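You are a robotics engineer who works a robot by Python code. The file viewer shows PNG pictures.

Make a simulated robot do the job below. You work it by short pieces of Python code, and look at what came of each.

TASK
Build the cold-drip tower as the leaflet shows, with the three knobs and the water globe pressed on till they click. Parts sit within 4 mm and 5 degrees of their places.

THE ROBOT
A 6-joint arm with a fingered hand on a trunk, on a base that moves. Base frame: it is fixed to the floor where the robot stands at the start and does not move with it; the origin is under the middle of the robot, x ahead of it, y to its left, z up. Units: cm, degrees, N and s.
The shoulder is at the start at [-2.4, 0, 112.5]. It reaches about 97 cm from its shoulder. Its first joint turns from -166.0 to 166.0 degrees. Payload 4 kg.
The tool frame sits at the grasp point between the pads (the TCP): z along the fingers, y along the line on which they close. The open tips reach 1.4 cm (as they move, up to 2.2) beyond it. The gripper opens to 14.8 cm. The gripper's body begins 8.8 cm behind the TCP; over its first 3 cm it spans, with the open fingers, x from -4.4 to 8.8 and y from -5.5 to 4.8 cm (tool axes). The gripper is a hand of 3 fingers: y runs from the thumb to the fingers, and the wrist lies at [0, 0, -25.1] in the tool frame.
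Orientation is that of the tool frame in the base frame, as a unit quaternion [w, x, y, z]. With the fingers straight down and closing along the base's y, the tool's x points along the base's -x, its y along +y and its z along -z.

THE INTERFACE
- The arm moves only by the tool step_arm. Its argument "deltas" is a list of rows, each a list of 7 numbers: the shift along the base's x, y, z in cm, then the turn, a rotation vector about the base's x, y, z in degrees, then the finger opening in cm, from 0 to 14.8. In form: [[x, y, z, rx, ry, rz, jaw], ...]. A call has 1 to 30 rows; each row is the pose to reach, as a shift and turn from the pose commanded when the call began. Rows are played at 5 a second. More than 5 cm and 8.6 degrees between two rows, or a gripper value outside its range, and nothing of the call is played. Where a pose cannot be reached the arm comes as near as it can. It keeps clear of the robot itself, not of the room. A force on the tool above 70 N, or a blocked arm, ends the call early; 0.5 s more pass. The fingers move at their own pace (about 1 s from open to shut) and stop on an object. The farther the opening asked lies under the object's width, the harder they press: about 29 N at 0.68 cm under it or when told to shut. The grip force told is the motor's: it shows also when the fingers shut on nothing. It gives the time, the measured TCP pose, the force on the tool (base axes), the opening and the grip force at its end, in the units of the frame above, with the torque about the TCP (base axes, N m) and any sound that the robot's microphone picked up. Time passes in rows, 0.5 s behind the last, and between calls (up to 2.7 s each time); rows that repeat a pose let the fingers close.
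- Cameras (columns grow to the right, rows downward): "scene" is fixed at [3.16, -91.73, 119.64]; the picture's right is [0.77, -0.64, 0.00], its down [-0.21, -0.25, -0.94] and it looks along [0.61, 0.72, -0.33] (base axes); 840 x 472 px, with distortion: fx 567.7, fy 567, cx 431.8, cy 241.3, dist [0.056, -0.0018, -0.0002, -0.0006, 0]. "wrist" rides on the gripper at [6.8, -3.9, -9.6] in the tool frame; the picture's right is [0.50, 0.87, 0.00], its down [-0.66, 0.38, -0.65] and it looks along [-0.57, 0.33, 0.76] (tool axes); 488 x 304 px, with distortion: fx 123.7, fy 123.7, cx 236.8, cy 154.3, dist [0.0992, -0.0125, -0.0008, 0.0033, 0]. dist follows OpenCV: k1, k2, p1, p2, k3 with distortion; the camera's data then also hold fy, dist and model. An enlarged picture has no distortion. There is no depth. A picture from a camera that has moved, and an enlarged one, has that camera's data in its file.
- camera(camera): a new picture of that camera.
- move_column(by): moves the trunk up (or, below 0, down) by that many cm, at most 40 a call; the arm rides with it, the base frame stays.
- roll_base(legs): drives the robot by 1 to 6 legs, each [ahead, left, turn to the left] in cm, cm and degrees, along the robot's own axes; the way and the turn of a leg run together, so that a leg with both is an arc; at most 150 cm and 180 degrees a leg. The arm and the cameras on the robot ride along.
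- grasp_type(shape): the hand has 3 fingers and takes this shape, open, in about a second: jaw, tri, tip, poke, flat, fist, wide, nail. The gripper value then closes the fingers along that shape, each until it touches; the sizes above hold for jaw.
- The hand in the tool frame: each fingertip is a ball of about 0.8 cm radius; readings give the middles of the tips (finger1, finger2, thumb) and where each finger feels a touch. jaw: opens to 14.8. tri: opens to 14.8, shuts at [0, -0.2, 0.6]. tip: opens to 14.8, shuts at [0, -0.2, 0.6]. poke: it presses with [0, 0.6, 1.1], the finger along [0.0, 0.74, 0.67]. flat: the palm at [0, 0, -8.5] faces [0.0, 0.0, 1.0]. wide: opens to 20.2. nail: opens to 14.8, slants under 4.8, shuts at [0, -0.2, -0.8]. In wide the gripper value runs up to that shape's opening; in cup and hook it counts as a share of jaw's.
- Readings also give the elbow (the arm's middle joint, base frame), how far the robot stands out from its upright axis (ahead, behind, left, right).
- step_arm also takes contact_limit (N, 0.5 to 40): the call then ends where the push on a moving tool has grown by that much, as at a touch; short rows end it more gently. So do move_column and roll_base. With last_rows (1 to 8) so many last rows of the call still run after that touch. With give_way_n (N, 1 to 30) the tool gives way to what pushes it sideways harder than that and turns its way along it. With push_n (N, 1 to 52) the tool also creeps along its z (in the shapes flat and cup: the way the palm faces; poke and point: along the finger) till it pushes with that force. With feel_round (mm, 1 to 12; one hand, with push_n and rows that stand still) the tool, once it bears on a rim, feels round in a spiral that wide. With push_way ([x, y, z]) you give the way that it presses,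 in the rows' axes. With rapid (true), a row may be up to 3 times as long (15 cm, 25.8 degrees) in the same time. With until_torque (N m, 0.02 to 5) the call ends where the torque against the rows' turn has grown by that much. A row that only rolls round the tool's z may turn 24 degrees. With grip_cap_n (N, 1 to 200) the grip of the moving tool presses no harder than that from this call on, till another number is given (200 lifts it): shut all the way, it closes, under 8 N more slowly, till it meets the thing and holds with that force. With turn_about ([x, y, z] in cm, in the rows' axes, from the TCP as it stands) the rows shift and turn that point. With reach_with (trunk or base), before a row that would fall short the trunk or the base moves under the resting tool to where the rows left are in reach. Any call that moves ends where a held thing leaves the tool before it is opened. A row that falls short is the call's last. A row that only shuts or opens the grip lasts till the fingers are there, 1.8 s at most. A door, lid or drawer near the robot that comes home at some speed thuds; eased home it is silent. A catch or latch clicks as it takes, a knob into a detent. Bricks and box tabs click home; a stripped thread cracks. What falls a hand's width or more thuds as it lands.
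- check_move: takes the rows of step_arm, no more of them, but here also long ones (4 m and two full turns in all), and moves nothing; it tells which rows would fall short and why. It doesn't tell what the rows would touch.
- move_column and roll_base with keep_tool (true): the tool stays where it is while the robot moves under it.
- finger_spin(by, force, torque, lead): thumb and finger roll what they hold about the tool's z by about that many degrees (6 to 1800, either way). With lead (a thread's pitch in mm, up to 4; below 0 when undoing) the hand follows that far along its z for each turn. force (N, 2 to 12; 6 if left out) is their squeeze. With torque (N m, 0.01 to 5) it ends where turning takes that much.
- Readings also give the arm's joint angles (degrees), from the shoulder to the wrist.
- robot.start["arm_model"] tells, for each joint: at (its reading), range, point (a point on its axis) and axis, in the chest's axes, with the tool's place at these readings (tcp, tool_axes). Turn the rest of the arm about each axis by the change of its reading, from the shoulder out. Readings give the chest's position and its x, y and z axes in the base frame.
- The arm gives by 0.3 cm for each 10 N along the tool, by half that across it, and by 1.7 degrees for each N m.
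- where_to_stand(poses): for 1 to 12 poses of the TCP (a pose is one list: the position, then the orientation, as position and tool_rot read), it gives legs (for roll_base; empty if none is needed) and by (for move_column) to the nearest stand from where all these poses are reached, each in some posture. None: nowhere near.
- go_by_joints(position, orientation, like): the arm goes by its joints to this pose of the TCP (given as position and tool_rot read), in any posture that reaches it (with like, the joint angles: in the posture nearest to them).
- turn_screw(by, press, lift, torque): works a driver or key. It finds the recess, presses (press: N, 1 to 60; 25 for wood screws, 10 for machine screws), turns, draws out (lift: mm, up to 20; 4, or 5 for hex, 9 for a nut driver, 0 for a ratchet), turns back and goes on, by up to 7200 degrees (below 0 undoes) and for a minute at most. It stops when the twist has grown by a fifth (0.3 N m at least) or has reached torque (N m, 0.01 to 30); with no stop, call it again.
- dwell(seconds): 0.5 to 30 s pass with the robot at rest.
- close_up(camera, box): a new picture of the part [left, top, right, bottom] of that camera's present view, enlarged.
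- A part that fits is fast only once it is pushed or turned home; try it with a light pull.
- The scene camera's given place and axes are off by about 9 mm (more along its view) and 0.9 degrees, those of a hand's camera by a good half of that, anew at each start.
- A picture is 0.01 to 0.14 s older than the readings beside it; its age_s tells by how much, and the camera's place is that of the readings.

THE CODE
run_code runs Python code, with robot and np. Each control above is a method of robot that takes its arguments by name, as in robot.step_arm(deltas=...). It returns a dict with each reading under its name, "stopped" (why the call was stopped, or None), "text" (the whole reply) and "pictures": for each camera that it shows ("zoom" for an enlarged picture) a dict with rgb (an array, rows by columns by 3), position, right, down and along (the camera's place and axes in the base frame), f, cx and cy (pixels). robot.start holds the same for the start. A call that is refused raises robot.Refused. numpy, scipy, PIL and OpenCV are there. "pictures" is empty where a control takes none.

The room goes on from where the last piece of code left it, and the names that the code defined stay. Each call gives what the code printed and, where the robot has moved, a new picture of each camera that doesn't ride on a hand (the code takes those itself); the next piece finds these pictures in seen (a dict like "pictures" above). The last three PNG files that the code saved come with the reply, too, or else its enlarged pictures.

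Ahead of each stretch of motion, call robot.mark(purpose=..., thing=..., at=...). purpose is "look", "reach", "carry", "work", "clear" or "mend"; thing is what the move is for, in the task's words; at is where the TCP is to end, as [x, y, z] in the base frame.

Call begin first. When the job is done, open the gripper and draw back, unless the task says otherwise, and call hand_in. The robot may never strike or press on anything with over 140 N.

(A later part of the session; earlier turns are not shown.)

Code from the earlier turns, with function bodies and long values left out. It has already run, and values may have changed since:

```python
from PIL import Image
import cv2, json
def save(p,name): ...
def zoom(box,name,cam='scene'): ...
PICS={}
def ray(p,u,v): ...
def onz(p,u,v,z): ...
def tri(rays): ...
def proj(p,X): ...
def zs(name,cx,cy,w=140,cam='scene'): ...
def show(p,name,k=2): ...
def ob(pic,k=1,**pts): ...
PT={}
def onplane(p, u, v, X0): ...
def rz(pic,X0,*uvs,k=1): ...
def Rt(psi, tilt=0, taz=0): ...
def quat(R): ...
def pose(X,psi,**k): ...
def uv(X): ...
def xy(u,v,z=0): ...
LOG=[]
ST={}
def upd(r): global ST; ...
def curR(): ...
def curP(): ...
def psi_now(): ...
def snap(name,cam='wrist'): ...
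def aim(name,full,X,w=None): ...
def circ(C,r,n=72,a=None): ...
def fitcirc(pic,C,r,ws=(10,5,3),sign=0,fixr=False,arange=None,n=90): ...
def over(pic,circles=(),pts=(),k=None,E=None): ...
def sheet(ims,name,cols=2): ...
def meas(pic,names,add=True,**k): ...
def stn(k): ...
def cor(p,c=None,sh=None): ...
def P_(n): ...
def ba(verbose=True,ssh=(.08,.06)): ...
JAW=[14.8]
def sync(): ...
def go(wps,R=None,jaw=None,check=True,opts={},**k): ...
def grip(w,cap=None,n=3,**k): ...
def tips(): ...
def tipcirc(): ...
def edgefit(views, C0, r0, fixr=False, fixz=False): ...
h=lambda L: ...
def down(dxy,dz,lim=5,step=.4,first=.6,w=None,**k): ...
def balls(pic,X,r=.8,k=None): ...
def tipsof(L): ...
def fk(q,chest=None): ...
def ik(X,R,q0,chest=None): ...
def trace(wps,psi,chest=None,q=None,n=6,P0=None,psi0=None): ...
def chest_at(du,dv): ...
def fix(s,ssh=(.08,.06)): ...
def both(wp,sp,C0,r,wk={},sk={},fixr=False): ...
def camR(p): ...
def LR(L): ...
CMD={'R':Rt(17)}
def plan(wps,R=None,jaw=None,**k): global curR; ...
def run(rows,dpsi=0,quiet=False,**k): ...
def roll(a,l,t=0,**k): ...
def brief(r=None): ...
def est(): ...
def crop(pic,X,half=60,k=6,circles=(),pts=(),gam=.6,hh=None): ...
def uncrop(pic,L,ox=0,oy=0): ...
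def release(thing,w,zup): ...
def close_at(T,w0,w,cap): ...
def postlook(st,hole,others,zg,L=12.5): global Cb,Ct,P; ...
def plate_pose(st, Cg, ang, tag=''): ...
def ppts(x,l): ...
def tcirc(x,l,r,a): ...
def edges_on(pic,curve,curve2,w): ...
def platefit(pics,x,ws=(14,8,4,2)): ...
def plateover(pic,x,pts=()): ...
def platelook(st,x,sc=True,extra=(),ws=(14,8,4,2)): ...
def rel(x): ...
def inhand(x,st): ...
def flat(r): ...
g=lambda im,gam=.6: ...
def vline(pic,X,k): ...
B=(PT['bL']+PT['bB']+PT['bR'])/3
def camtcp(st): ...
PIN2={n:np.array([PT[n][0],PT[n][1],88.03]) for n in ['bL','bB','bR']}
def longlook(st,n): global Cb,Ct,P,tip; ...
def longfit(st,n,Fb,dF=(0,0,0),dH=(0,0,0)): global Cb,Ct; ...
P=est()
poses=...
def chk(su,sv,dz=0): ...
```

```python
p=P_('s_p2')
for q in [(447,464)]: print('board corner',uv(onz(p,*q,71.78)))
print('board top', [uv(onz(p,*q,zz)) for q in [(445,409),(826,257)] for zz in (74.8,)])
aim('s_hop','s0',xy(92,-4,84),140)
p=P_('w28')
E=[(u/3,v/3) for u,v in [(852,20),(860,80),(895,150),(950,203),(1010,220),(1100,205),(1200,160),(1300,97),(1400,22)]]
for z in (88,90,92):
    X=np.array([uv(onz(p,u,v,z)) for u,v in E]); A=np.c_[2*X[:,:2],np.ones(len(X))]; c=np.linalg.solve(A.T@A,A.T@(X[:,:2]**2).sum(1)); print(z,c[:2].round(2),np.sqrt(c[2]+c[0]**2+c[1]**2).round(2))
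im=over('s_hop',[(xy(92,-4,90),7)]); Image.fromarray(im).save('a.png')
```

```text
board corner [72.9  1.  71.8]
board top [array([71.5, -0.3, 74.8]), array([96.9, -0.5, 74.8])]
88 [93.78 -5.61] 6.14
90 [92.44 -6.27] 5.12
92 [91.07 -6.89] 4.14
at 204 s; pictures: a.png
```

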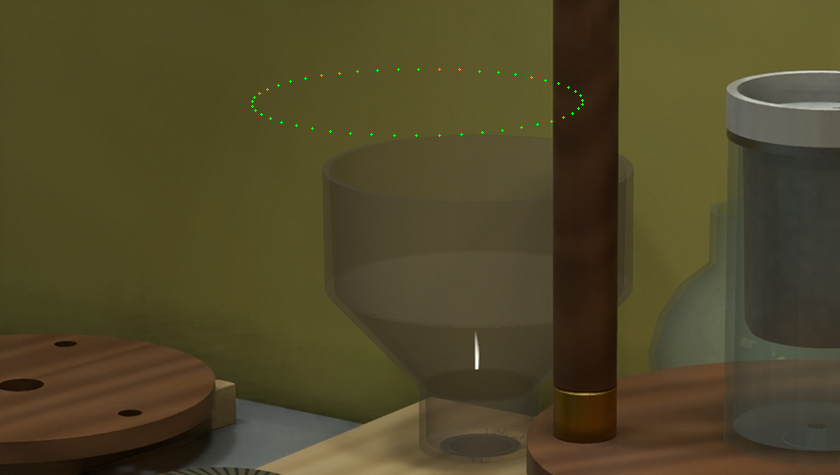

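```python
Es=[(323,172),(340,187),(400,199),(470,202),(530,199),(633,170),(480,136),(400,140),(345,153)]
C,rr,e=edgefit([('w28',E),('s_hop',Es)],xy(94.3,-5.4,87),6.5); print(C,uv(C),rr,e); HOP=(C,rr)
im=over('s_hop',[(C,rr)]); Image.fromarray(im).save('a.png')
print(ST['stands out'])
```

```text
[92.024 22.6   86.765] [94.6 -5.3 86.8] 6.68 0.36
[45.3, 27.8, 34.2, 28.7]
at 204 s; pictures: a.png
```

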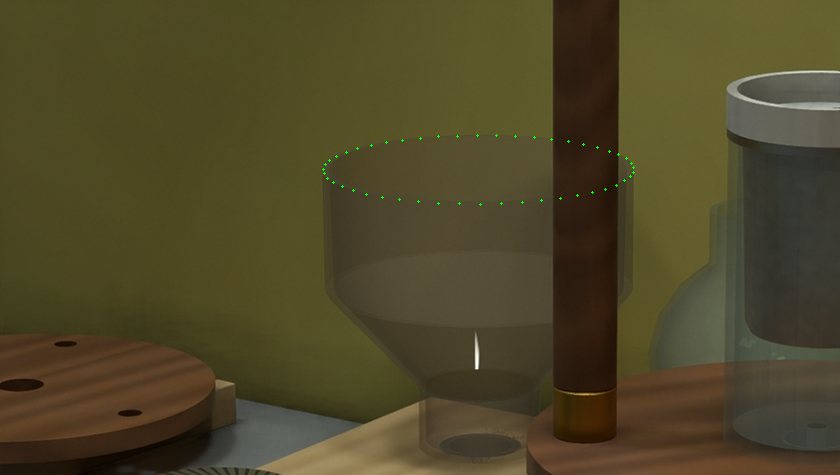

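```python
T=PT['p2']+[0,0,-1.4]
robot.mark(purpose='reach',thing='top plate',at=[float(a) for a in T])
roll(10.7,14.3)
P=est(); print(uv(P))
go([[T[0],T[1]-8,101],[T[0],T[1],90],[T[0],T[1],79.5]],-78,jaw=20,jaw_span=(0,.7),rot_span=(0,.75),P0=P,blend=8)
x0=np.array([*PT['p2'],42.1,0,0]); x=platelook('w31',x0); P=est(); print(P,camtcp('w31')); inhand(x,'w31')
show(PICS['w31'],'a.png',3)
```

```text
t 206.1 P [73.85, 3.05, 111.53] psi -103.1 zax [0. 0.] F [-0.2, -0.5, -1.8] M [0.02, -0.04, 0.01] w 9.03 gf 0.1 stopped None
   stand [33.8  1.9] 16.8
[ 71.6 -18.7 111.5]
t 210.2 P [80.4, 42.56, 79.47] psi -78.4 zax [-0.     0.003] F [0.2, 0.5, -0.5] M [0.02, 0.02, 0.01] w 19.97 gf 0.1 stopped None
plate [80.47, 42.38, 74.75, 41.73, -0.01, -0.07] inl 505 of 601 med 0.48
[80.48379835 42.59255262 79.50880041] [80.52248508 42.69498943 79.43262259]
in hand: centre [-0.308 -0.116  4.683] normal [ 0.0028 -0.0012] yaw 120.06
at 210 s; pictures: scene, y1.png, a.png
```

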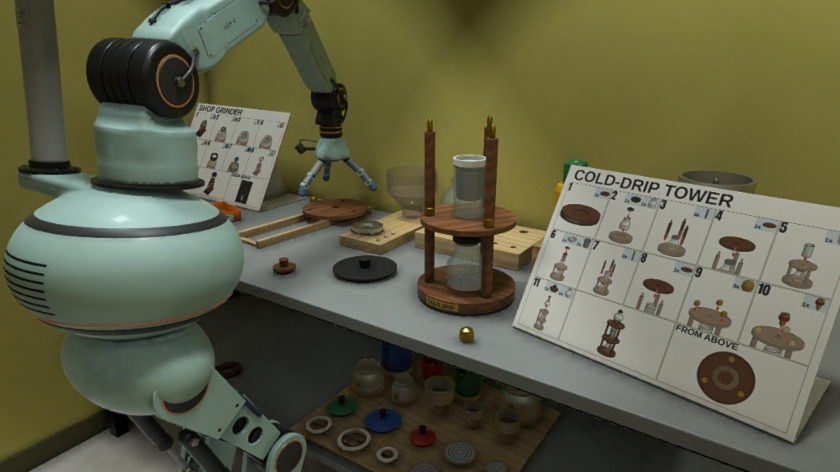

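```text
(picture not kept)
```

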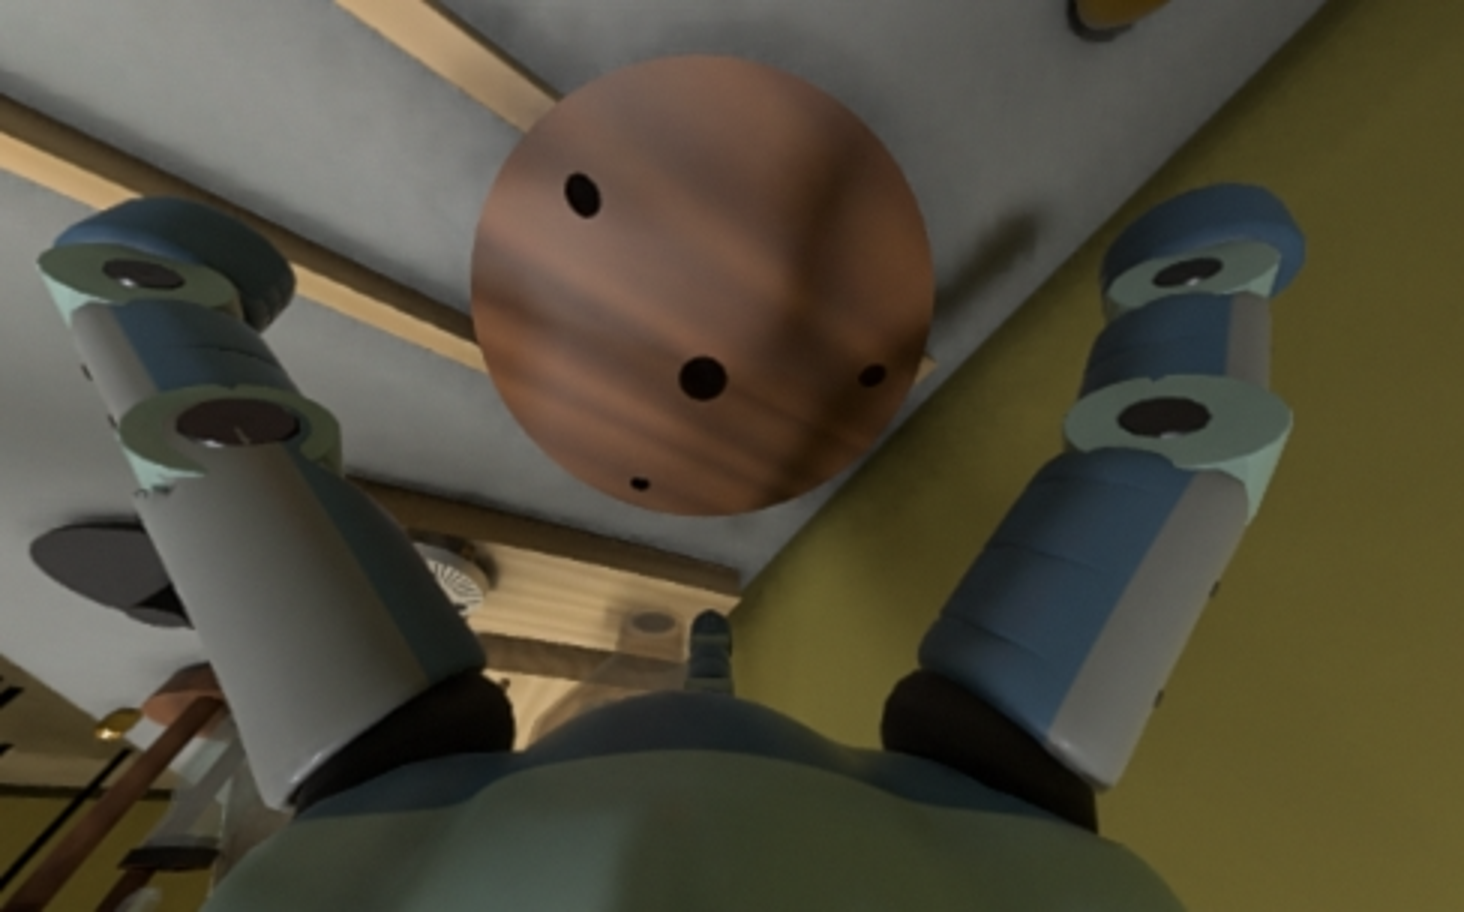

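```python
for l in LOG:
    if l.get('grip_width',0)>15: print(l['t'],l['position'],'w',l['grip_width'],'gf',l['grasp_force'],'F',l['contact_force'],'\n     tips',l.get('fingertips'),'\n     touch',l.get('touch'),(l['stopped'] or '')[:90])
print(tipcirc())
```

```text
75.9 [60.77, 38.38, 80.01] w 20.18 gf 0.1 F [0.0, 0.7, 0.3] 
     tips [[9.52, 5.54, -1.07], [-9.59, 5.55, -1.08], [0.02, -10.9, -1.47]] 
     touch None 
77.9 [60.64, 38.31, 74.1] w 18.73 gf 0.0 F [0.7, 1.3, 0.5] 
     tips [[8.7, 5.07, -0.7], [-8.82, 5.11, -0.71], [-0.02, -10.27, -0.77]] 
     touch None 
79.0 [60.65, 38.38, 73.75] w 18.4 gf 18.0 F [-1.0, 1.2, 2.7] 
     tips [[8.36, 4.77, -0.43], [-8.29, 4.63, -0.46], [0.03, -9.69, -0.49]] 
     touch [[7.83, 4.39, -1.25], [-7.75, 4.33, -1.2], [0.15, -9.16, -1.19]] 
80.5 [60.74, 38.38, 76.7] w 18.35 gf 18.2 F [-0.8, -0.7, -1.6] 
     tips [[8.36, 4.77, -0.43], [-8.34, 4.67, -0.27], [-0.04, -9.77, -0.47]] 
     touch [[7.67, 4.48, -1.19], [-7.72, 4.26, -1.19], [0.08, -9.17, -1.26]] 
86.4 [73.03, -18.06, 91.49] w 16.1 gf 0.1 F [0.5, -0.9, 0.3] 
     tips [[8.07, 4.86, -0.08], [-8.01, 4.67, -0.01], [-0.02, -9.09, -0.02]] 
     touch [[8.11, 4.8, 0.59], None, None] stopped in row 27: the held thing left the tool; the commanded pose is now the measured on
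89.7 [73.06, -18.06, 91.5] w 16.59 gf 0.0 F [-0.7, 0.0, 0.9] 
     tips [[7.84, 4.5, 0.15], [-7.79, 4.46, 0.07], [-0.05, -9.11, 0.01]] 
     touch [[7.92, 4.56, 0.77], None, None] 
92.9 [74.36, -17.85, 91.06] w 16.62 gf 0.1 F [-0.7, 0.2, 1.8] 
     tips [[7.84, 4.5, 0.15], [-7.79, 4.46, 0.07], [-0.05, -9.11, 0.01]] 
     touch [[7.78, 4.5, 0.74], None, None] 
94.7 [74.26, -17.95, 92.3] w 16.63 gf 0.0 F [-0.2, 0.2, -0.6] 
     tips [[7.84, 4.5, 0.15], [-7.79, 4.46, 0.07], [-0.05, -9.11, 0.01]] 
     touch None 
96.7 [71.37, -17.76, 88.96] w 19.96 gf 0.1 F [0.0, 0.4, 0.1] 
     tips [[9.38, 5.36, -1.06], [-9.43, 5.46, -1.08], [-0.01, -10.81, -1.34]] 
     touch None 
98.4 [71.34, -17.74, 89.01] w 18.29 gf 15.6 F [0.6, 0.4, 2.5] 
     tips [[8.31, 4.74, -0.27], [-8.45, 4.75, -0.29], [0.0, -9.82, -0.55]] 
     touch [[7.58, 4.25, -1.48], [-7.55, 4.42, -1.64], [0.06, -9.24, -1.56]] 
100.7 [73.08, -18.02, 89.65] w 18.31 gf 14.9 F [-0.3, 0.7, -2.0] 
     tips [[8.29, 4.68, -0.28], [-8.26, 4.78, -0.27], [0.0, -9.82, -0.55]] 
     touch [[7.63, 4.26, -1.37], [-7.55, 4.35, -1.51], [0.0, -9.18, -1.54]] 
103.3 [73.12, -18.01, 86.6] w 18.34 gf 14.9 F [-0.4, -0.5, 0.4] 
     tips [[8.29, 4.68, -0.28], [-8.29, 4.72, -0.25], [0.0, -9.82, -0.55]] 
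     touch [[7.62, 4.33, -1.53], [-7.61, 4.43, -1.53], [0.0, -9.16, -1.58]] stopped in row 9: the force on the tool changed by as much as was asked; the commanded pos
105.0 [72.99, -18.03, 86.57] w 20.1 gf 0.0 F [0.3, 1.0, 0.0] 
     tips [[9.31, 5.42, -0.99], [-9.61, 5.43, -1.18], [0.04, -10.9, -1.27]] 
     touch None 
210.2 [80.4, 42.56, 79.47] w 19.97 gf 0.1 F [0.2, 0.5, -0.5] 
     tips [[9.34, 5.39, -0.97], [-9.54, 5.52, -1.13], [-0.07, -10.79, -1.24]] 
     touch None 
(array([-0.14,  0.08]), 10.87, array([-0.97, -1.13, -1.24]))
at 210 s; pictures: none, as the robot has not moved
```

```python
T=np.array([x[0]-.02,x[1]-.06,73.25]); P=est()
go([[T[0],T[1],77],T],-78.3,jaw=20,P0=P,vmax=2,vend=.4,opts=dict(contact_limit=6))
print(est(),tips())
```

```text
t 213.2 P [80.46, 42.19, 73.23] psi -78.4 zax [-0.     0.003] F [-0.2, -0.3, -1.2] M [0.04, -0.01, 0.01] w 19.97 gf 0.1 stopped None
[80.53224191 42.28199578 73.29561058] [[83.86094141 52.42066737 74.227819  ]
 [87.78681009 33.95250489 74.33472993]
 [69.90507143 39.94709438 74.46671229]]
at 213 s; pictures: scene
```

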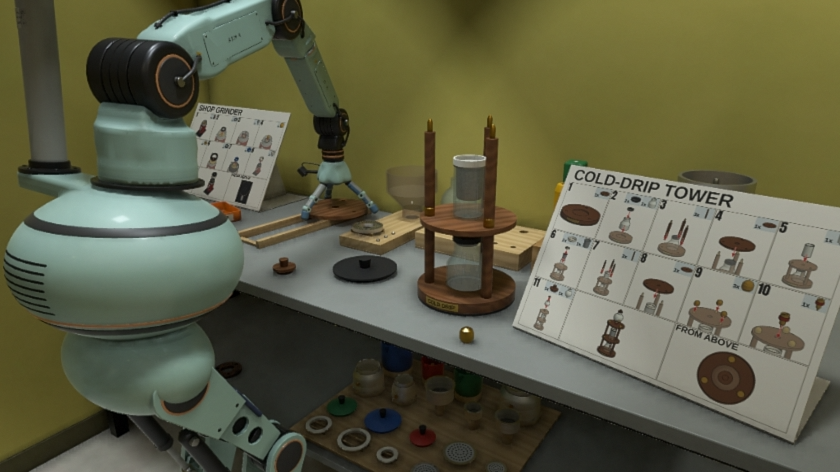

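```python
close_at(T+[.04,0,0],19.4,17.0,14)
x=platelook('w32',x,ws=(10,6,3,2)); inhand(x,'w32')
aim('s_f','s0',xy(89.25,17,75)+[6,-6,0],70); aim('s_f2','s0',xy(89.25,17,75)+[-9,-2,0],70)
sheet([PICS['s_f']['rgb'],PICS['s_f2']['rgb'],PICS['s_pl']['rgb'],cv2.resize(PICS['w32']['rgb'],None,fx=1.7,fy=1.7)],'y1.png')
```

```text
trim [-0.04  0.04 -0.05]
t 214.8 P [80.46, 42.36, 73.39] psi -78.4 zax [-0.003 -0.   ] F [0.4, 2.2, 3.3] M [-0.03, 0.13, -0.02] w 18.68 gf 14.1 stopped None
   mean force : [0.81, 1.43, 3.55]
   touch : [[7.61, 4.3, -1.71], [-7.91, 4.39, -1.7], [-0.05, -9.25, -1.63]]
[[8.18, 4.67, -0.38], [-8.69, 4.98, -0.43], [0.02, -9.84, -0.6]] (array([-0.35, -0.09]), 9.76, array([-0.38, -0.43, -0.6 ])) [80.44 42.41 73.37]
plate [80.31, 42.15, 74.77, 41.5, 0.08, -0.17] inl 327 of 443 med 0.61
in hand: centre [-0.383 -0.219 -1.456] normal [ 0.0024 -0.0062] yaw 119.91
at 215 s; pictures: scene, y1.png
```

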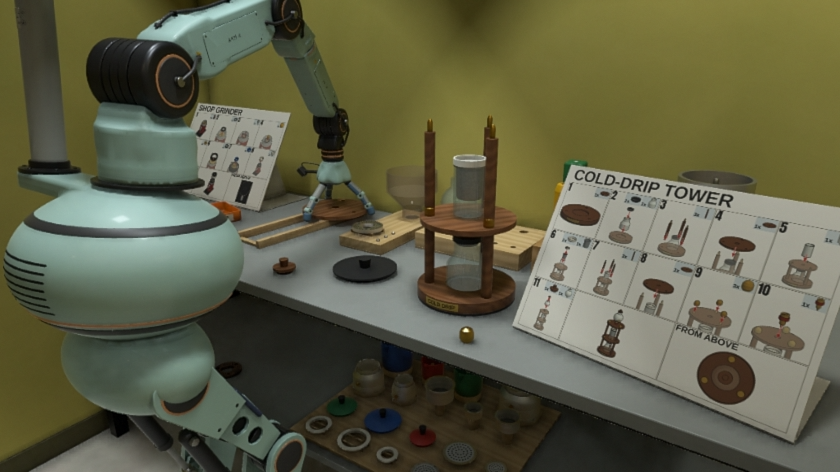

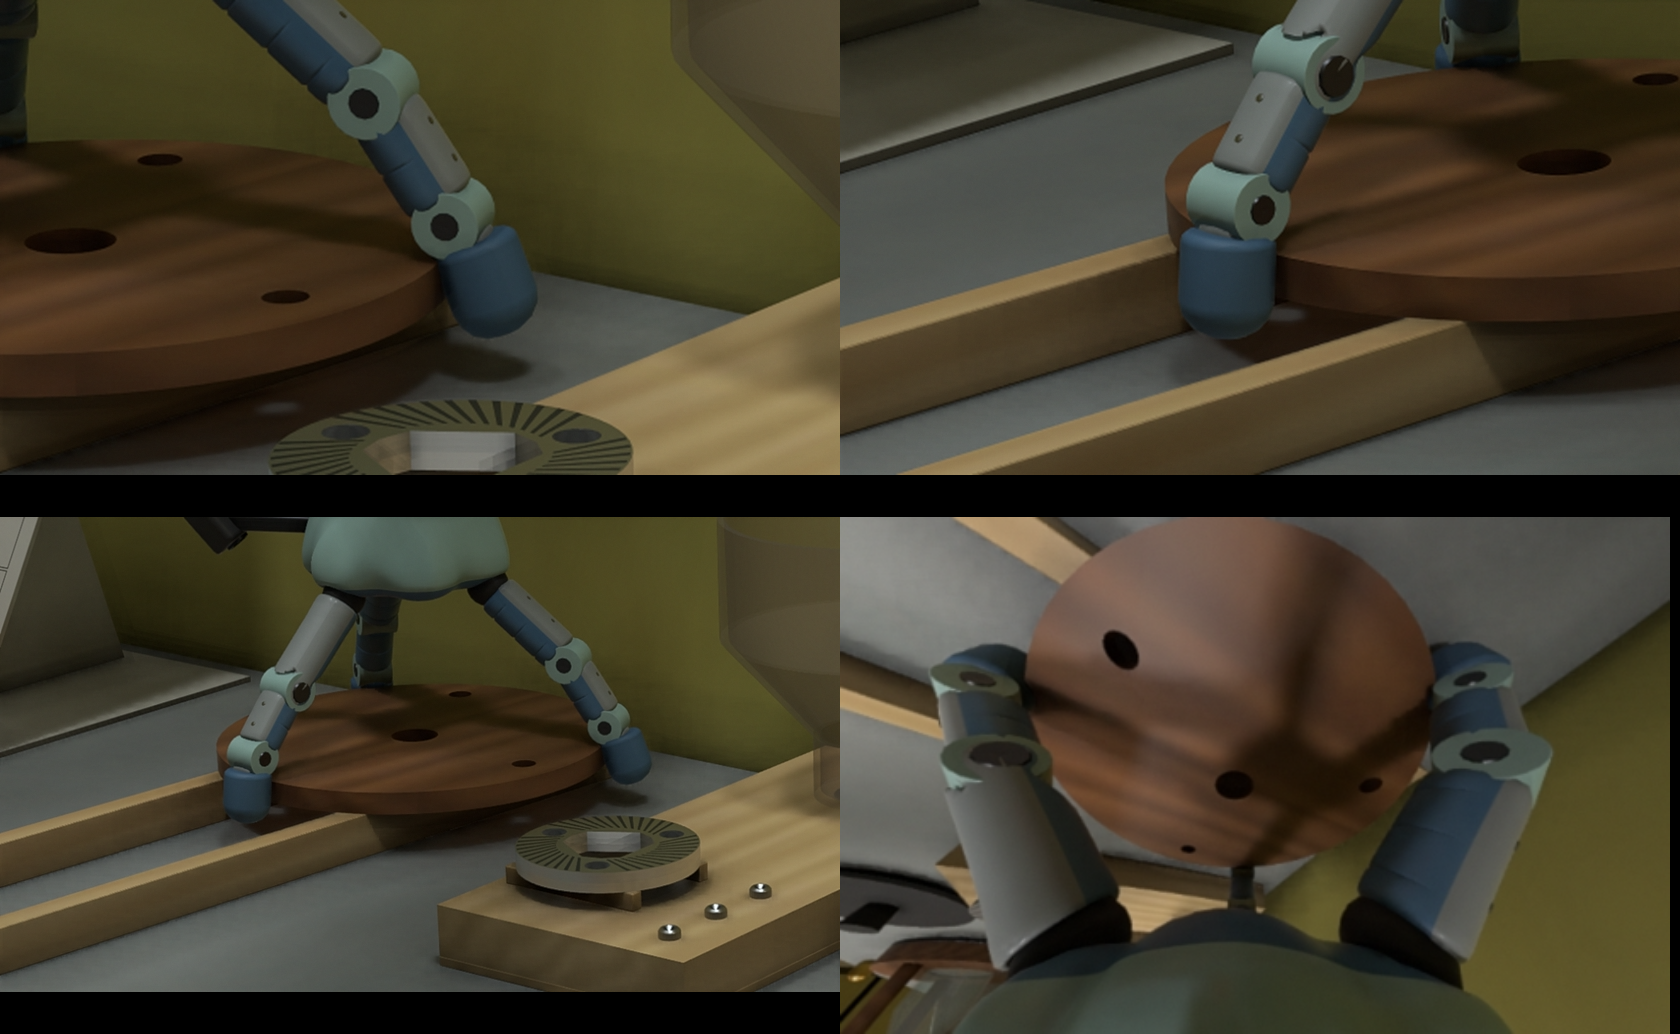

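```python
def carried(x,P0,R0_):
    P1=est(); dR=CMD['R']*R0_.inv(); y=np.array(x,float); y[:3]=P1+dR.apply(x[:3]-P0); y[3]+=np.degrees(dR.as_rotvec()[2]); return y
P=est(); Rb=CMD['R']
robot.mark(purpose='carry',thing='top plate',at=[float(B[0]),float(B[1]),103.2])
go([P+[0,0,4],xy(78,14,84)],-82,P0=P,vmax=2.4,acc=.9,blend=3)
x=carried(x,P,Rb); x=platelook('w33',x,ws=(10,6,3,2)); inhand(x,'w33')
```

```text
t 216.2 P [79.61, 41.72, 76.93] psi -79.1 zax [-0.001  0.006] F [0.4, -1.1, -1.2] M [-0.02, 0.0, -0.01] w 16.72 gf 0.0 stopped stopped in row 5: the held thing left the tool; the commanded pose is now the measured one
plate [79.67, 41.72, 78.26, 38.97, 0.44, -0.22] inl 59 of 113 med 0.91
in hand: centre [-0.186 -0.044 -1.239] normal [-0.0006 -0.0029] yaw 118.15
at 216 s; pictures: scene, y1.png
```

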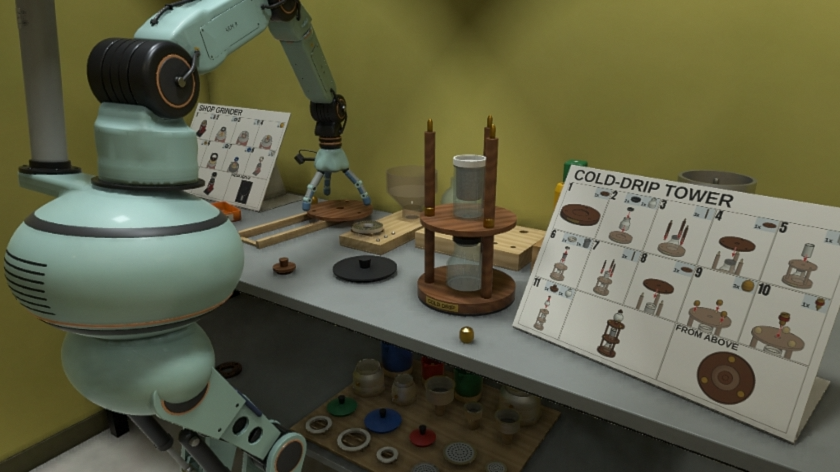

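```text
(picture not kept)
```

```python
x=platelook('w33',np.array([80.35,42.1,74.76,41.5,0,0]),ws=(24,14,8,4,2))
print(ST['text'])
print([k for k in PICS if k.startswith('s_') ])
```

```text
plate [80.86, 42.19, 74.45, 43.97, 1.77, 1.21] inl 119 of 168 med 0.53
t: 216.2
position: [79.61, 41.72, 76.93]
tool_rot: [-0.002, 0.637, 0.771, 0.002]
contact_force: [0.4, -1.1, -1.2]
moment: [-0.02, 0.0, -0.01]
grip_width: 16.72
grasp_force: 0.0
shape: wide
fingertips: [[8.0, 4.6, -0.04], [-8.07, 4.63, -0.06], [0.02, -9.37, -0.09]]
joint angles: [-14.0, 53.8, 0.0, 81.4, -2.7, 37.2, 22.1]
elbow: [59.29, 28.58, 127.34]
joints allow a turn about the tool's z of: [150.0, -190.0]
trunk travel left (down, up): [-27.5, 4.2]
robot x, y, heading: [31.84, 11.78, 16.8]
stands out: [61.2, 27.7, 34.2, 26.0]
chest position: [26.62, 10.39, 112.95]
chest axes: [[0.948, 0.2891, -0.133], [-0.2917, 0.9565, -0.0002], [0.1272, 0.039, 0.9911]]
stopped in row 5: the held thing left the tool; the commanded pose is now the measured one
['s_base', 's_collar', 's_carafe', 's_plates', 's_knobs', 's_posttop', 's_postbot', 's_hand', 's_board', 's_corner', 's_knobA', 's_basket', 's_tmp', 's_t1', 's_t2', 's_c3', 's_pins', 's_m1', 's_m2', 's_pl', 's_cyl', 's_tube', 's_now', 's_pbL', 's_pbB', 's_pbR', 's_globe30', 's_knobC', 's_p2', 's_hop', 's_f', 's_f2']
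at 216 s; pictures: y1.png
```

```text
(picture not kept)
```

```python
c=onz(P_('w33_h0'),222,203.5,74.76); h=onz(P_('w33_h1'),(1407-976)/2,204,74.76); print(c,h)
x=np.array([*c,np.degrees(np.arctan2(*(h-c)[1::-1])),0,0]); x=platelook('w33',x,ws=(8,4,2)); print(uv(x[:3]))
# finger 2 seen from the side
def fplane(pic,u,v,P,az):
    o,d=ray(P_(pic),u,v); e=np.array([np.cos(np.radians(az)),np.sin(np.radians(az)),0]); n=np.array([-e[1],e[0],0]); X=o+d*((P-o)@n)/(d@n); return round(float((X-P)@e),2),round(float(P[2]-X[2]),2)
tp=tips(); aim('s_g','s0',tp[1]+[0,0,1.5],50)
sheet([crop('s_f',np.array([80.44,42.41,73.37])+9.3*np.array([np.cos(np.radians(-48.4)),np.sin(np.radians(-48.4)),.2]),130,3),crop('s_g',tp[1]+[0,0,1.5],195,2)],'z1.png')
print([k for k in PICS if k[0]=='w' and '_' not in k]); print([(k,PICS[k]['tcp'].round(1)) for k in PICS if k[0]=='w' and '_' not in k and 'tcp' in PICS[k]])
```

```text
[80.86377929 40.57515177 74.76      ] [86.22578879 45.46663265 74.76      ]
plate [80.82, 40.54, 74.77, 42.56, -0.14, -0.13] inl 415 of 518 med 0.43
[89.1 15.1 74.8]
['w0a', 'w0b', 'w0c', 'w0', 'w1', 'w2', 'w3', 'w4', 'w5', 'w6', 'wt', 'w7', 'w8', 'w9', 'w10', 'w11', 'w12', 'w13', 'w14', 'w15', 'w16', 'w17', 'w18', 'w19', 'w20', 'w21', 'w22', 'w23', 'w24', 'w25', 'w26', 'w27', 'w28', 'w29', 'w30', 'w31', 'w32', 'w33']
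[('w2', array([60.6, 19.2, 86.1])), ('w3', array([ 73.3, -18.2,  84.4])), ('w4', array([ 56.1, -12.4,  77.2])), ('w5', array([ 73.4, -18.5,  86. ])), ('w6', array([ 92.6, -12.8,  93.2])), ('wt', array([ 73.1, -18. ,  86.6])), ('w7', array([ 80.2, -16.1,  89.2])), ('w8', array([ 71.6, -25.5,  88.9])), ('w9', array([ 68.2, -13.3,  88.8])), ('w10', array([60.8, 38.4, 80. ])), ('w11', array([60.6, 38.4, 73.8])), ('w12', array([ 73.1, -18.1,  91.5])), ('w13', array([ 74.4, -17.8,  91.1])), ('w14', array([ 74.3, -18. ,  92.3])), ('w15', array([ 71.3, -17.7,  89. ])), ('w16', array([ 73.1, -18. ,  89.6])), ('w17', array([ 73.1, -18. ,  86.6])), ('w18', array([101.8,  -7.3,  88.8])), ('w19', array([ 73.2, -18.5, 100.5])), ('w20', array([46.5, 23.5, 82.2])), ('w21', array([ 73.2, -18.3, 105.1])), ('w22', array([38.4, 49.7, 78. ])), ('w23', array([ 73.2, -18.3, 100.6])), ('w24', array([88.8,  0.1, 96.4])), ('w25', array([ 80.2, -16.2, 104.8])), ('w26', array([ 71.4, -25.5, 104.6])), ('w27', array([86.1,  8.4, 90.5])), ('w28', array([86.1,  8.3, 90.5])), ('w29', array([ 68. , -13.3, 104.6])), ('w30', array([ 67.9, -13.5, 111.5])), ('w31', array([80.4, 42.6, 79.5])), ('w32', array([80.5, 42.4, 73.4])), ('w33', array([79.6, 41.7, 76.9]))]
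at 216 s; pictures: y1.png, z1.png
```

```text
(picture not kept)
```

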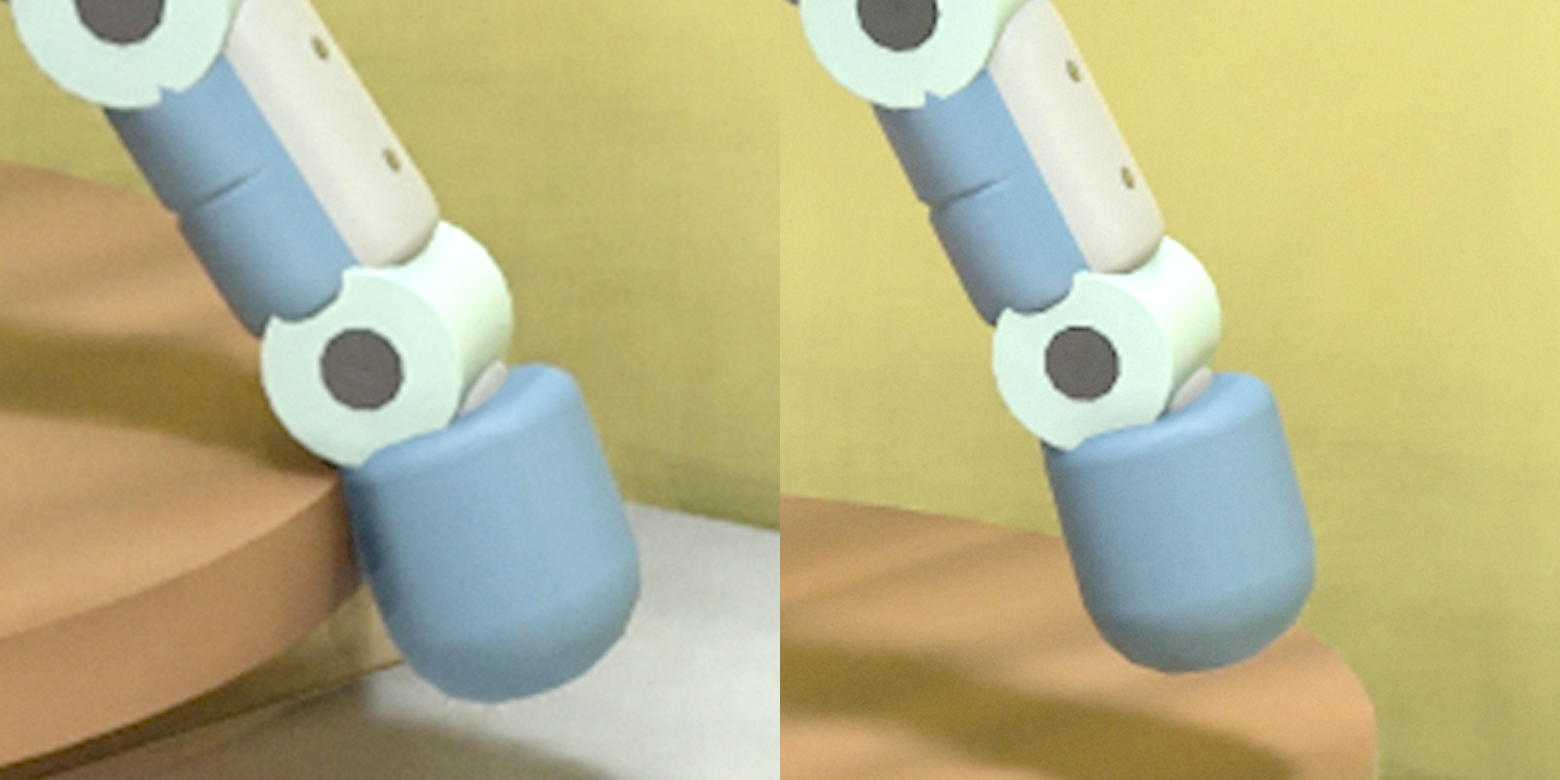

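```python
for l in LOG:
    if 5<l.get('grip_width',0)<15 and l.get('grasp_force',0)<1:
        t=np.array(l['fingertips']); print(l['t'],l['shape'],l['grip_width'],np.hypot(t[:,0],t[:,1]).round(2),t[:,2])
# rails
p=P_('w31'); 
for q in [(330,0),(525,130),(435,0),(560,95),(0,165),(485,372),(0,130),(473,340),(915,378),(936,363)]:
    print(q,uv(onz(p,(q[0]+.5)/3-.5,(q[1]+.5)/3-.5,73.72)))
```

```text
0.0 jaw 14.77 [8.16 8.2  8.26] [0.58 0.6  0.67]
1.9 jaw 14.77 [8.16 8.2  8.26] [0.58 0.6  0.67]
4.4 jaw 8.46 [4.96 5.   5.06] [0.62 0.62 0.61]
6.2 jaw 7.06 [4.28 4.21 4.29] [0.64 0.64 0.62]
14.8 jaw 7.57 [4.61 4.67 4.48] [0.43 0.59 0.66]
16.1 jaw 7.79 [4.59 4.66 4.69] [0.58 0.62 0.6 ]
17.8 jaw 7.8 [4.59 4.66 4.69] [0.58 0.62 0.6 ]
19.9 jaw 7.8 [4.59 4.66 4.69] [0.58 0.62 0.6 ]
21.8 jaw 7.0 [4.24 4.3  4.32] [0.59 0.61 0.55]
29.4 jaw 7.19 [4.27 4.42 4.36] [0.55 0.46 0.55]
75.0 jaw 14.78 [8.24 8.25 8.16] [0.6  0.59 0.58]
111.1 wide 7.7 [4.54 4.57 4.66] [0.51 0.43 0.59]
112.7 wide 6.98 [4.21 4.29 4.26] [0.61 0.45 0.59]
123.0 wide 7.74 [4.76 4.62 4.56] [0.53 0.65 0.58]
124.3 wide 7.7 [4.76 4.62 4.56] [0.53 0.65 0.58]
125.8 wide 7.7 [4.76 4.62 4.56] [0.53 0.65 0.58]
130.0 wide 7.7 [4.76 4.62 4.56] [0.53 0.65 0.58]
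131.5 wide 7.2 [4.5  4.4  4.46] [0.57 0.57 0.58]
143.8 wide 7.55 [4.51 4.53 4.62] [0.59 0.55 0.61]
149.4 wide 7.57 [4.51 4.53 4.62] [0.59 0.55 0.61]
151.0 wide 7.09 [4.27 4.42 4.25] [0.63 0.61 0.7 ]
161.9 wide 7.57 [4.49 4.66 4.62] [0.52 0.58 0.62]
204.1 wide 9.01 [5.25 5.27 5.24] [0.57 0.62 0.64]
206.1 wide 9.03 [5.25 5.27 5.24] [0.57 0.62 0.64]
(330, 0) [76.9 22.1 73.7]
(525, 130) [81.4 21.8 73.7]
(435, 0) [79.2 23.2 73.7]
(560, 95) [82.3 22.9 73.7]
(0, 165) [67.7 14.  73.7]
(485, 372) [80.5 12.7 73.7]
(0, 130) [68.2 15.1 73.7]
(473, 340) [80.  14.1 73.7]
(915, 378) [98.3 20.4 73.7]
(936, 363) [98.6 21.2 73.7]
at 216 s; pictures: none, as the robot has not moved
```

```python
e=np.array([np.cos(np.radians(102)),np.sin(np.radians(102)),0]); Hc=x[:3].copy()
T=Hc+6.2*e; T[2]=77.3
robot.mark(purpose='mend',thing='top plate',at=[float(T[0]),float(T[1]),75.0])
P=est(); JAW[0]=16.7
go([(P+T)/2+[0,0,1.6],T],12,jaw=10.4,P0=P,rot_span=(0,.95),jaw_span=(.15,.9),blend=3)
x=platelook('w34',x,ws=(14,8,4,2)); P=est(); print(P,camtcp('w34'),tips(),ST['fingertips'])
aim('w34_th','w34',x[:3]+[0,0,1],82); aim('s_th','s0',x[:3]+[0,0,1],70)
sheet([crop('w34_th',x[:3]+[0,0,.8],130,3,[(x[:3],1.07)],[tips()[2]]),crop('s_th',x[:3]+[0,0,1],130,3,[(x[:3],1.07)],[tips()[2]]),cv2.resize(PICS['w34']['rgb'],None,fx=1.6,fy=1.6)],'y1.png')
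```

```text
t 220.1 P [79.39, 46.65, 77.26] psi 12.3 zax [-0.     0.004] F [-0.5, 0.2, -0.2] M [-0.02, 0.01, 0.04] w 10.39 gf 0.1 stopped None
plate [80.85, 40.49, 74.78, 42.83, -0.11, -0.07] inl 393 of 486 med 0.44
[79.35650589 46.56071013 77.24249239] [79.30630752 46.5211245  77.22857369] [[73.67804622 48.48880426 76.67975615]
 [83.8342623  50.68059136 76.66412594]
 [80.70665838 40.74730437 76.66595031]] [[5.19, 3.01, 0.59], [-5.2, 2.99, 0.61], [-0.03, -6.05, 0.57]]
at 220 s; pictures: scene, y1.png
```

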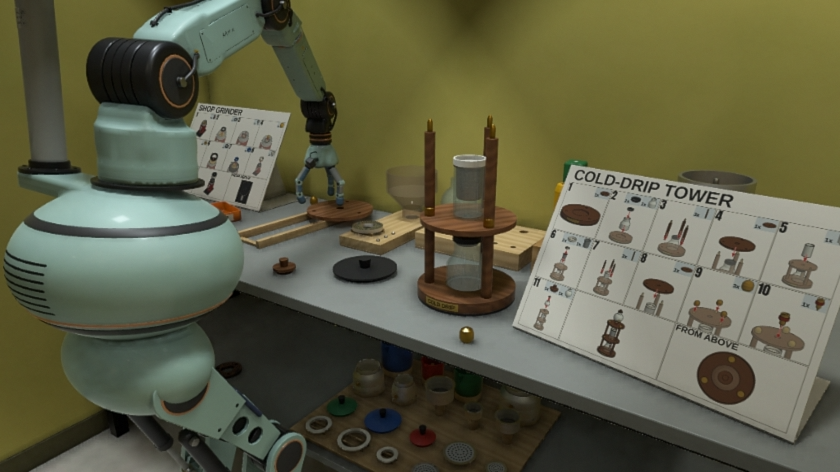

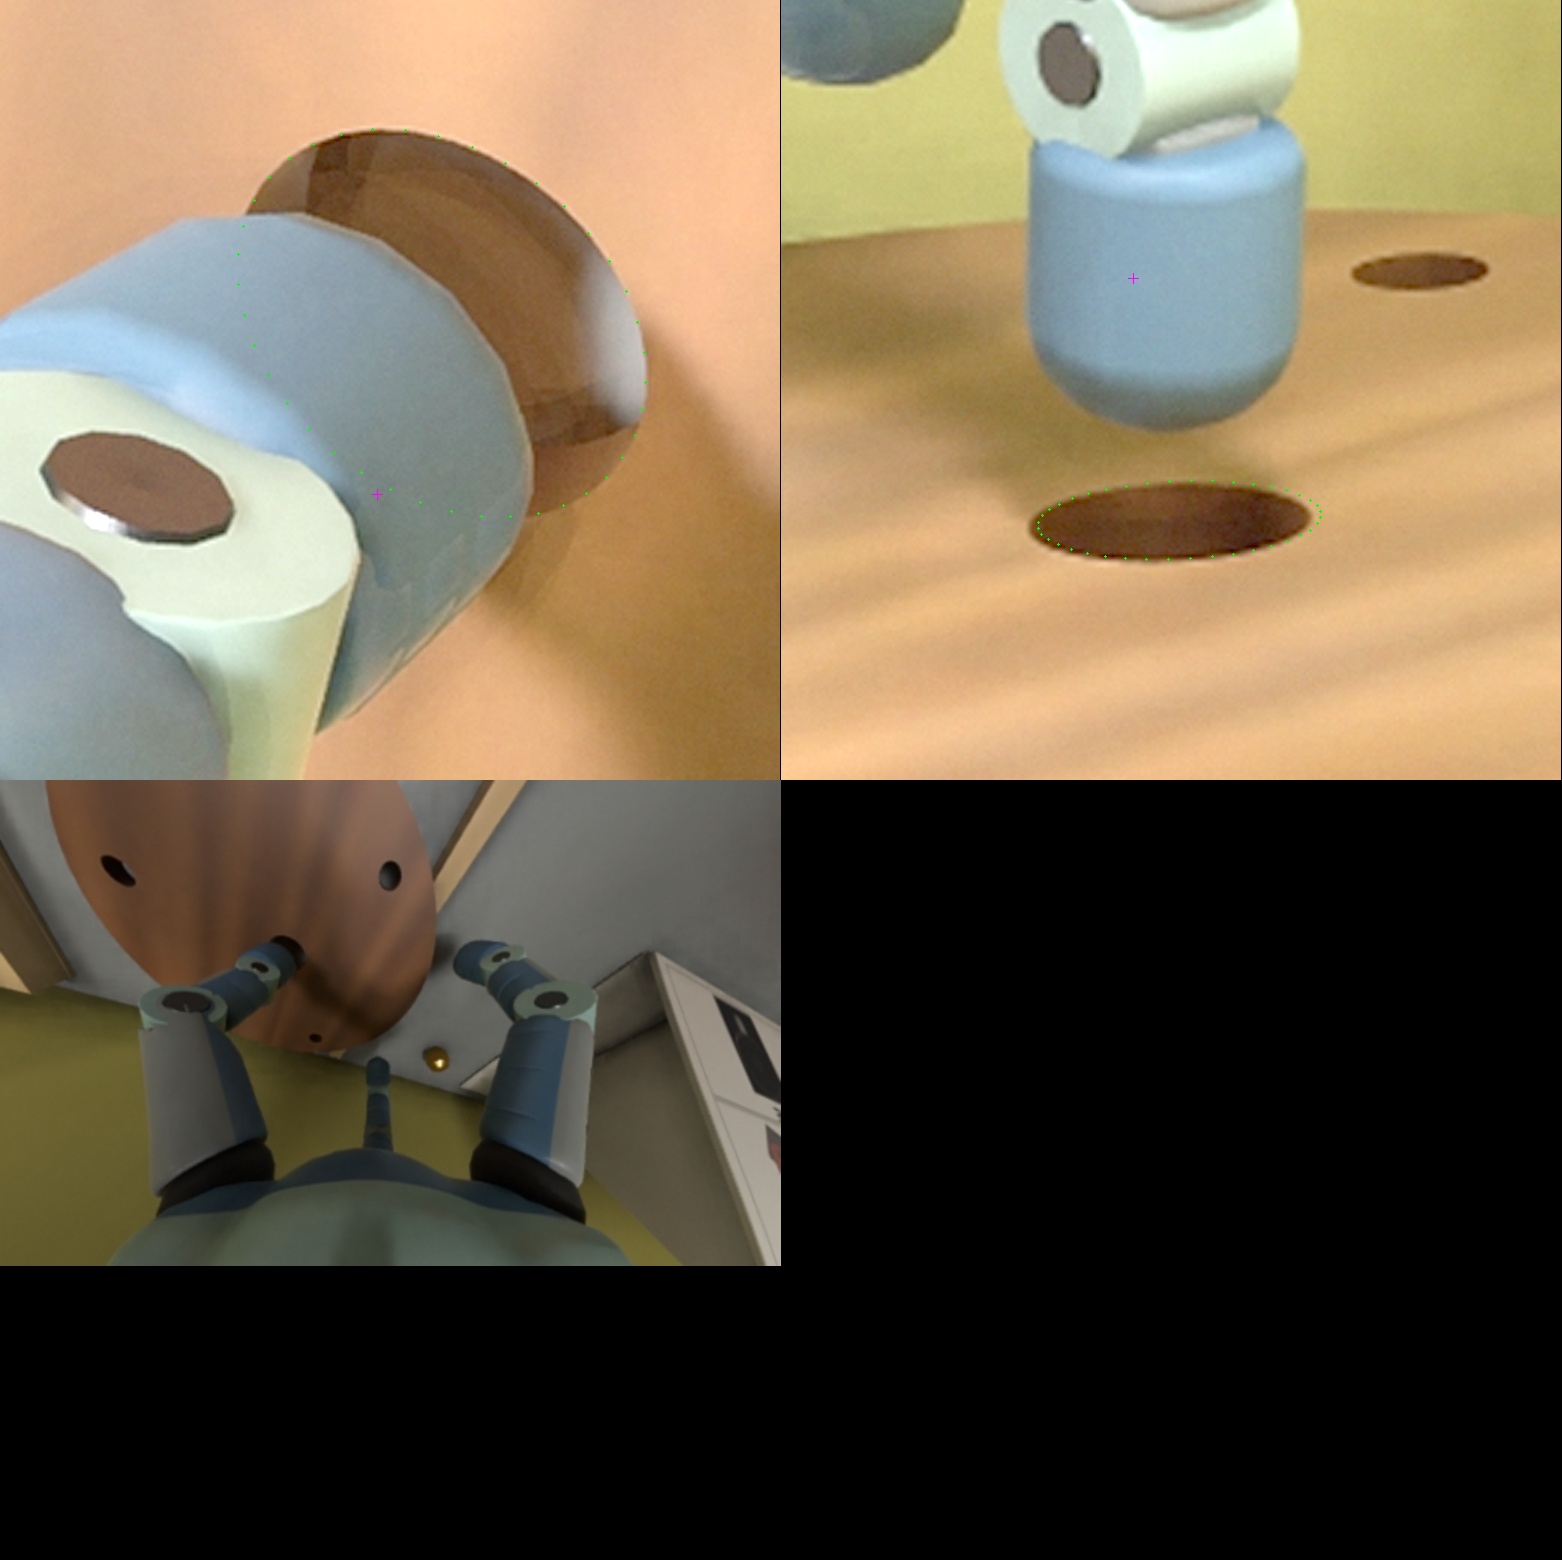

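```python
P=est(); r=down([.03,-.06],2.25,lim=3,first=.6,step=.3); P1=est(); print(P1,P1-P,tips(),ST.get('touch'))
x=platelook('w35',x,ws=(8,4,2))
aim('w35_th','w35',x[:3]+[0,0,.3],82); aim('s_th','s0',x[:3]+[0,0,1],70)
sheet([crop('w35_th',x[:3]+[0,0,.3],130,3,[(x[:3],1.07)],[tips()[2]]),crop('s_th',x[:3]+[0,0,.5],130,3,[(x[:3],1.07)],[tips()[2]]),cv2.resize(PICS['w35']['rgb'],None,fx=1.6,fy=1.6),PICS['s_pl']['rgb']],'y1.png')
```

```text
t 221.9 P [79.34, 46.61, 75.06] psi 12.2 zax [-0.     0.004] F [-0.1, 0.4, 0.1] M [0.01, 0.02, 0.02] w 10.32 gf 0.1 stopped None
[79.42585512 46.52087979 75.10558916] [ 0.06934924 -0.03983034 -2.13690323] [[73.631713   48.460163   74.479779  ]
 [83.79226888 50.63174274 74.46410813]
 [80.6449116  40.70469692 74.46594506]] None
plate [80.83, 40.52, 74.8, 42.64, -0.05, -0.2] inl 330 of 462 med 0.68
at 222 s; pictures: scene, y1.png
```

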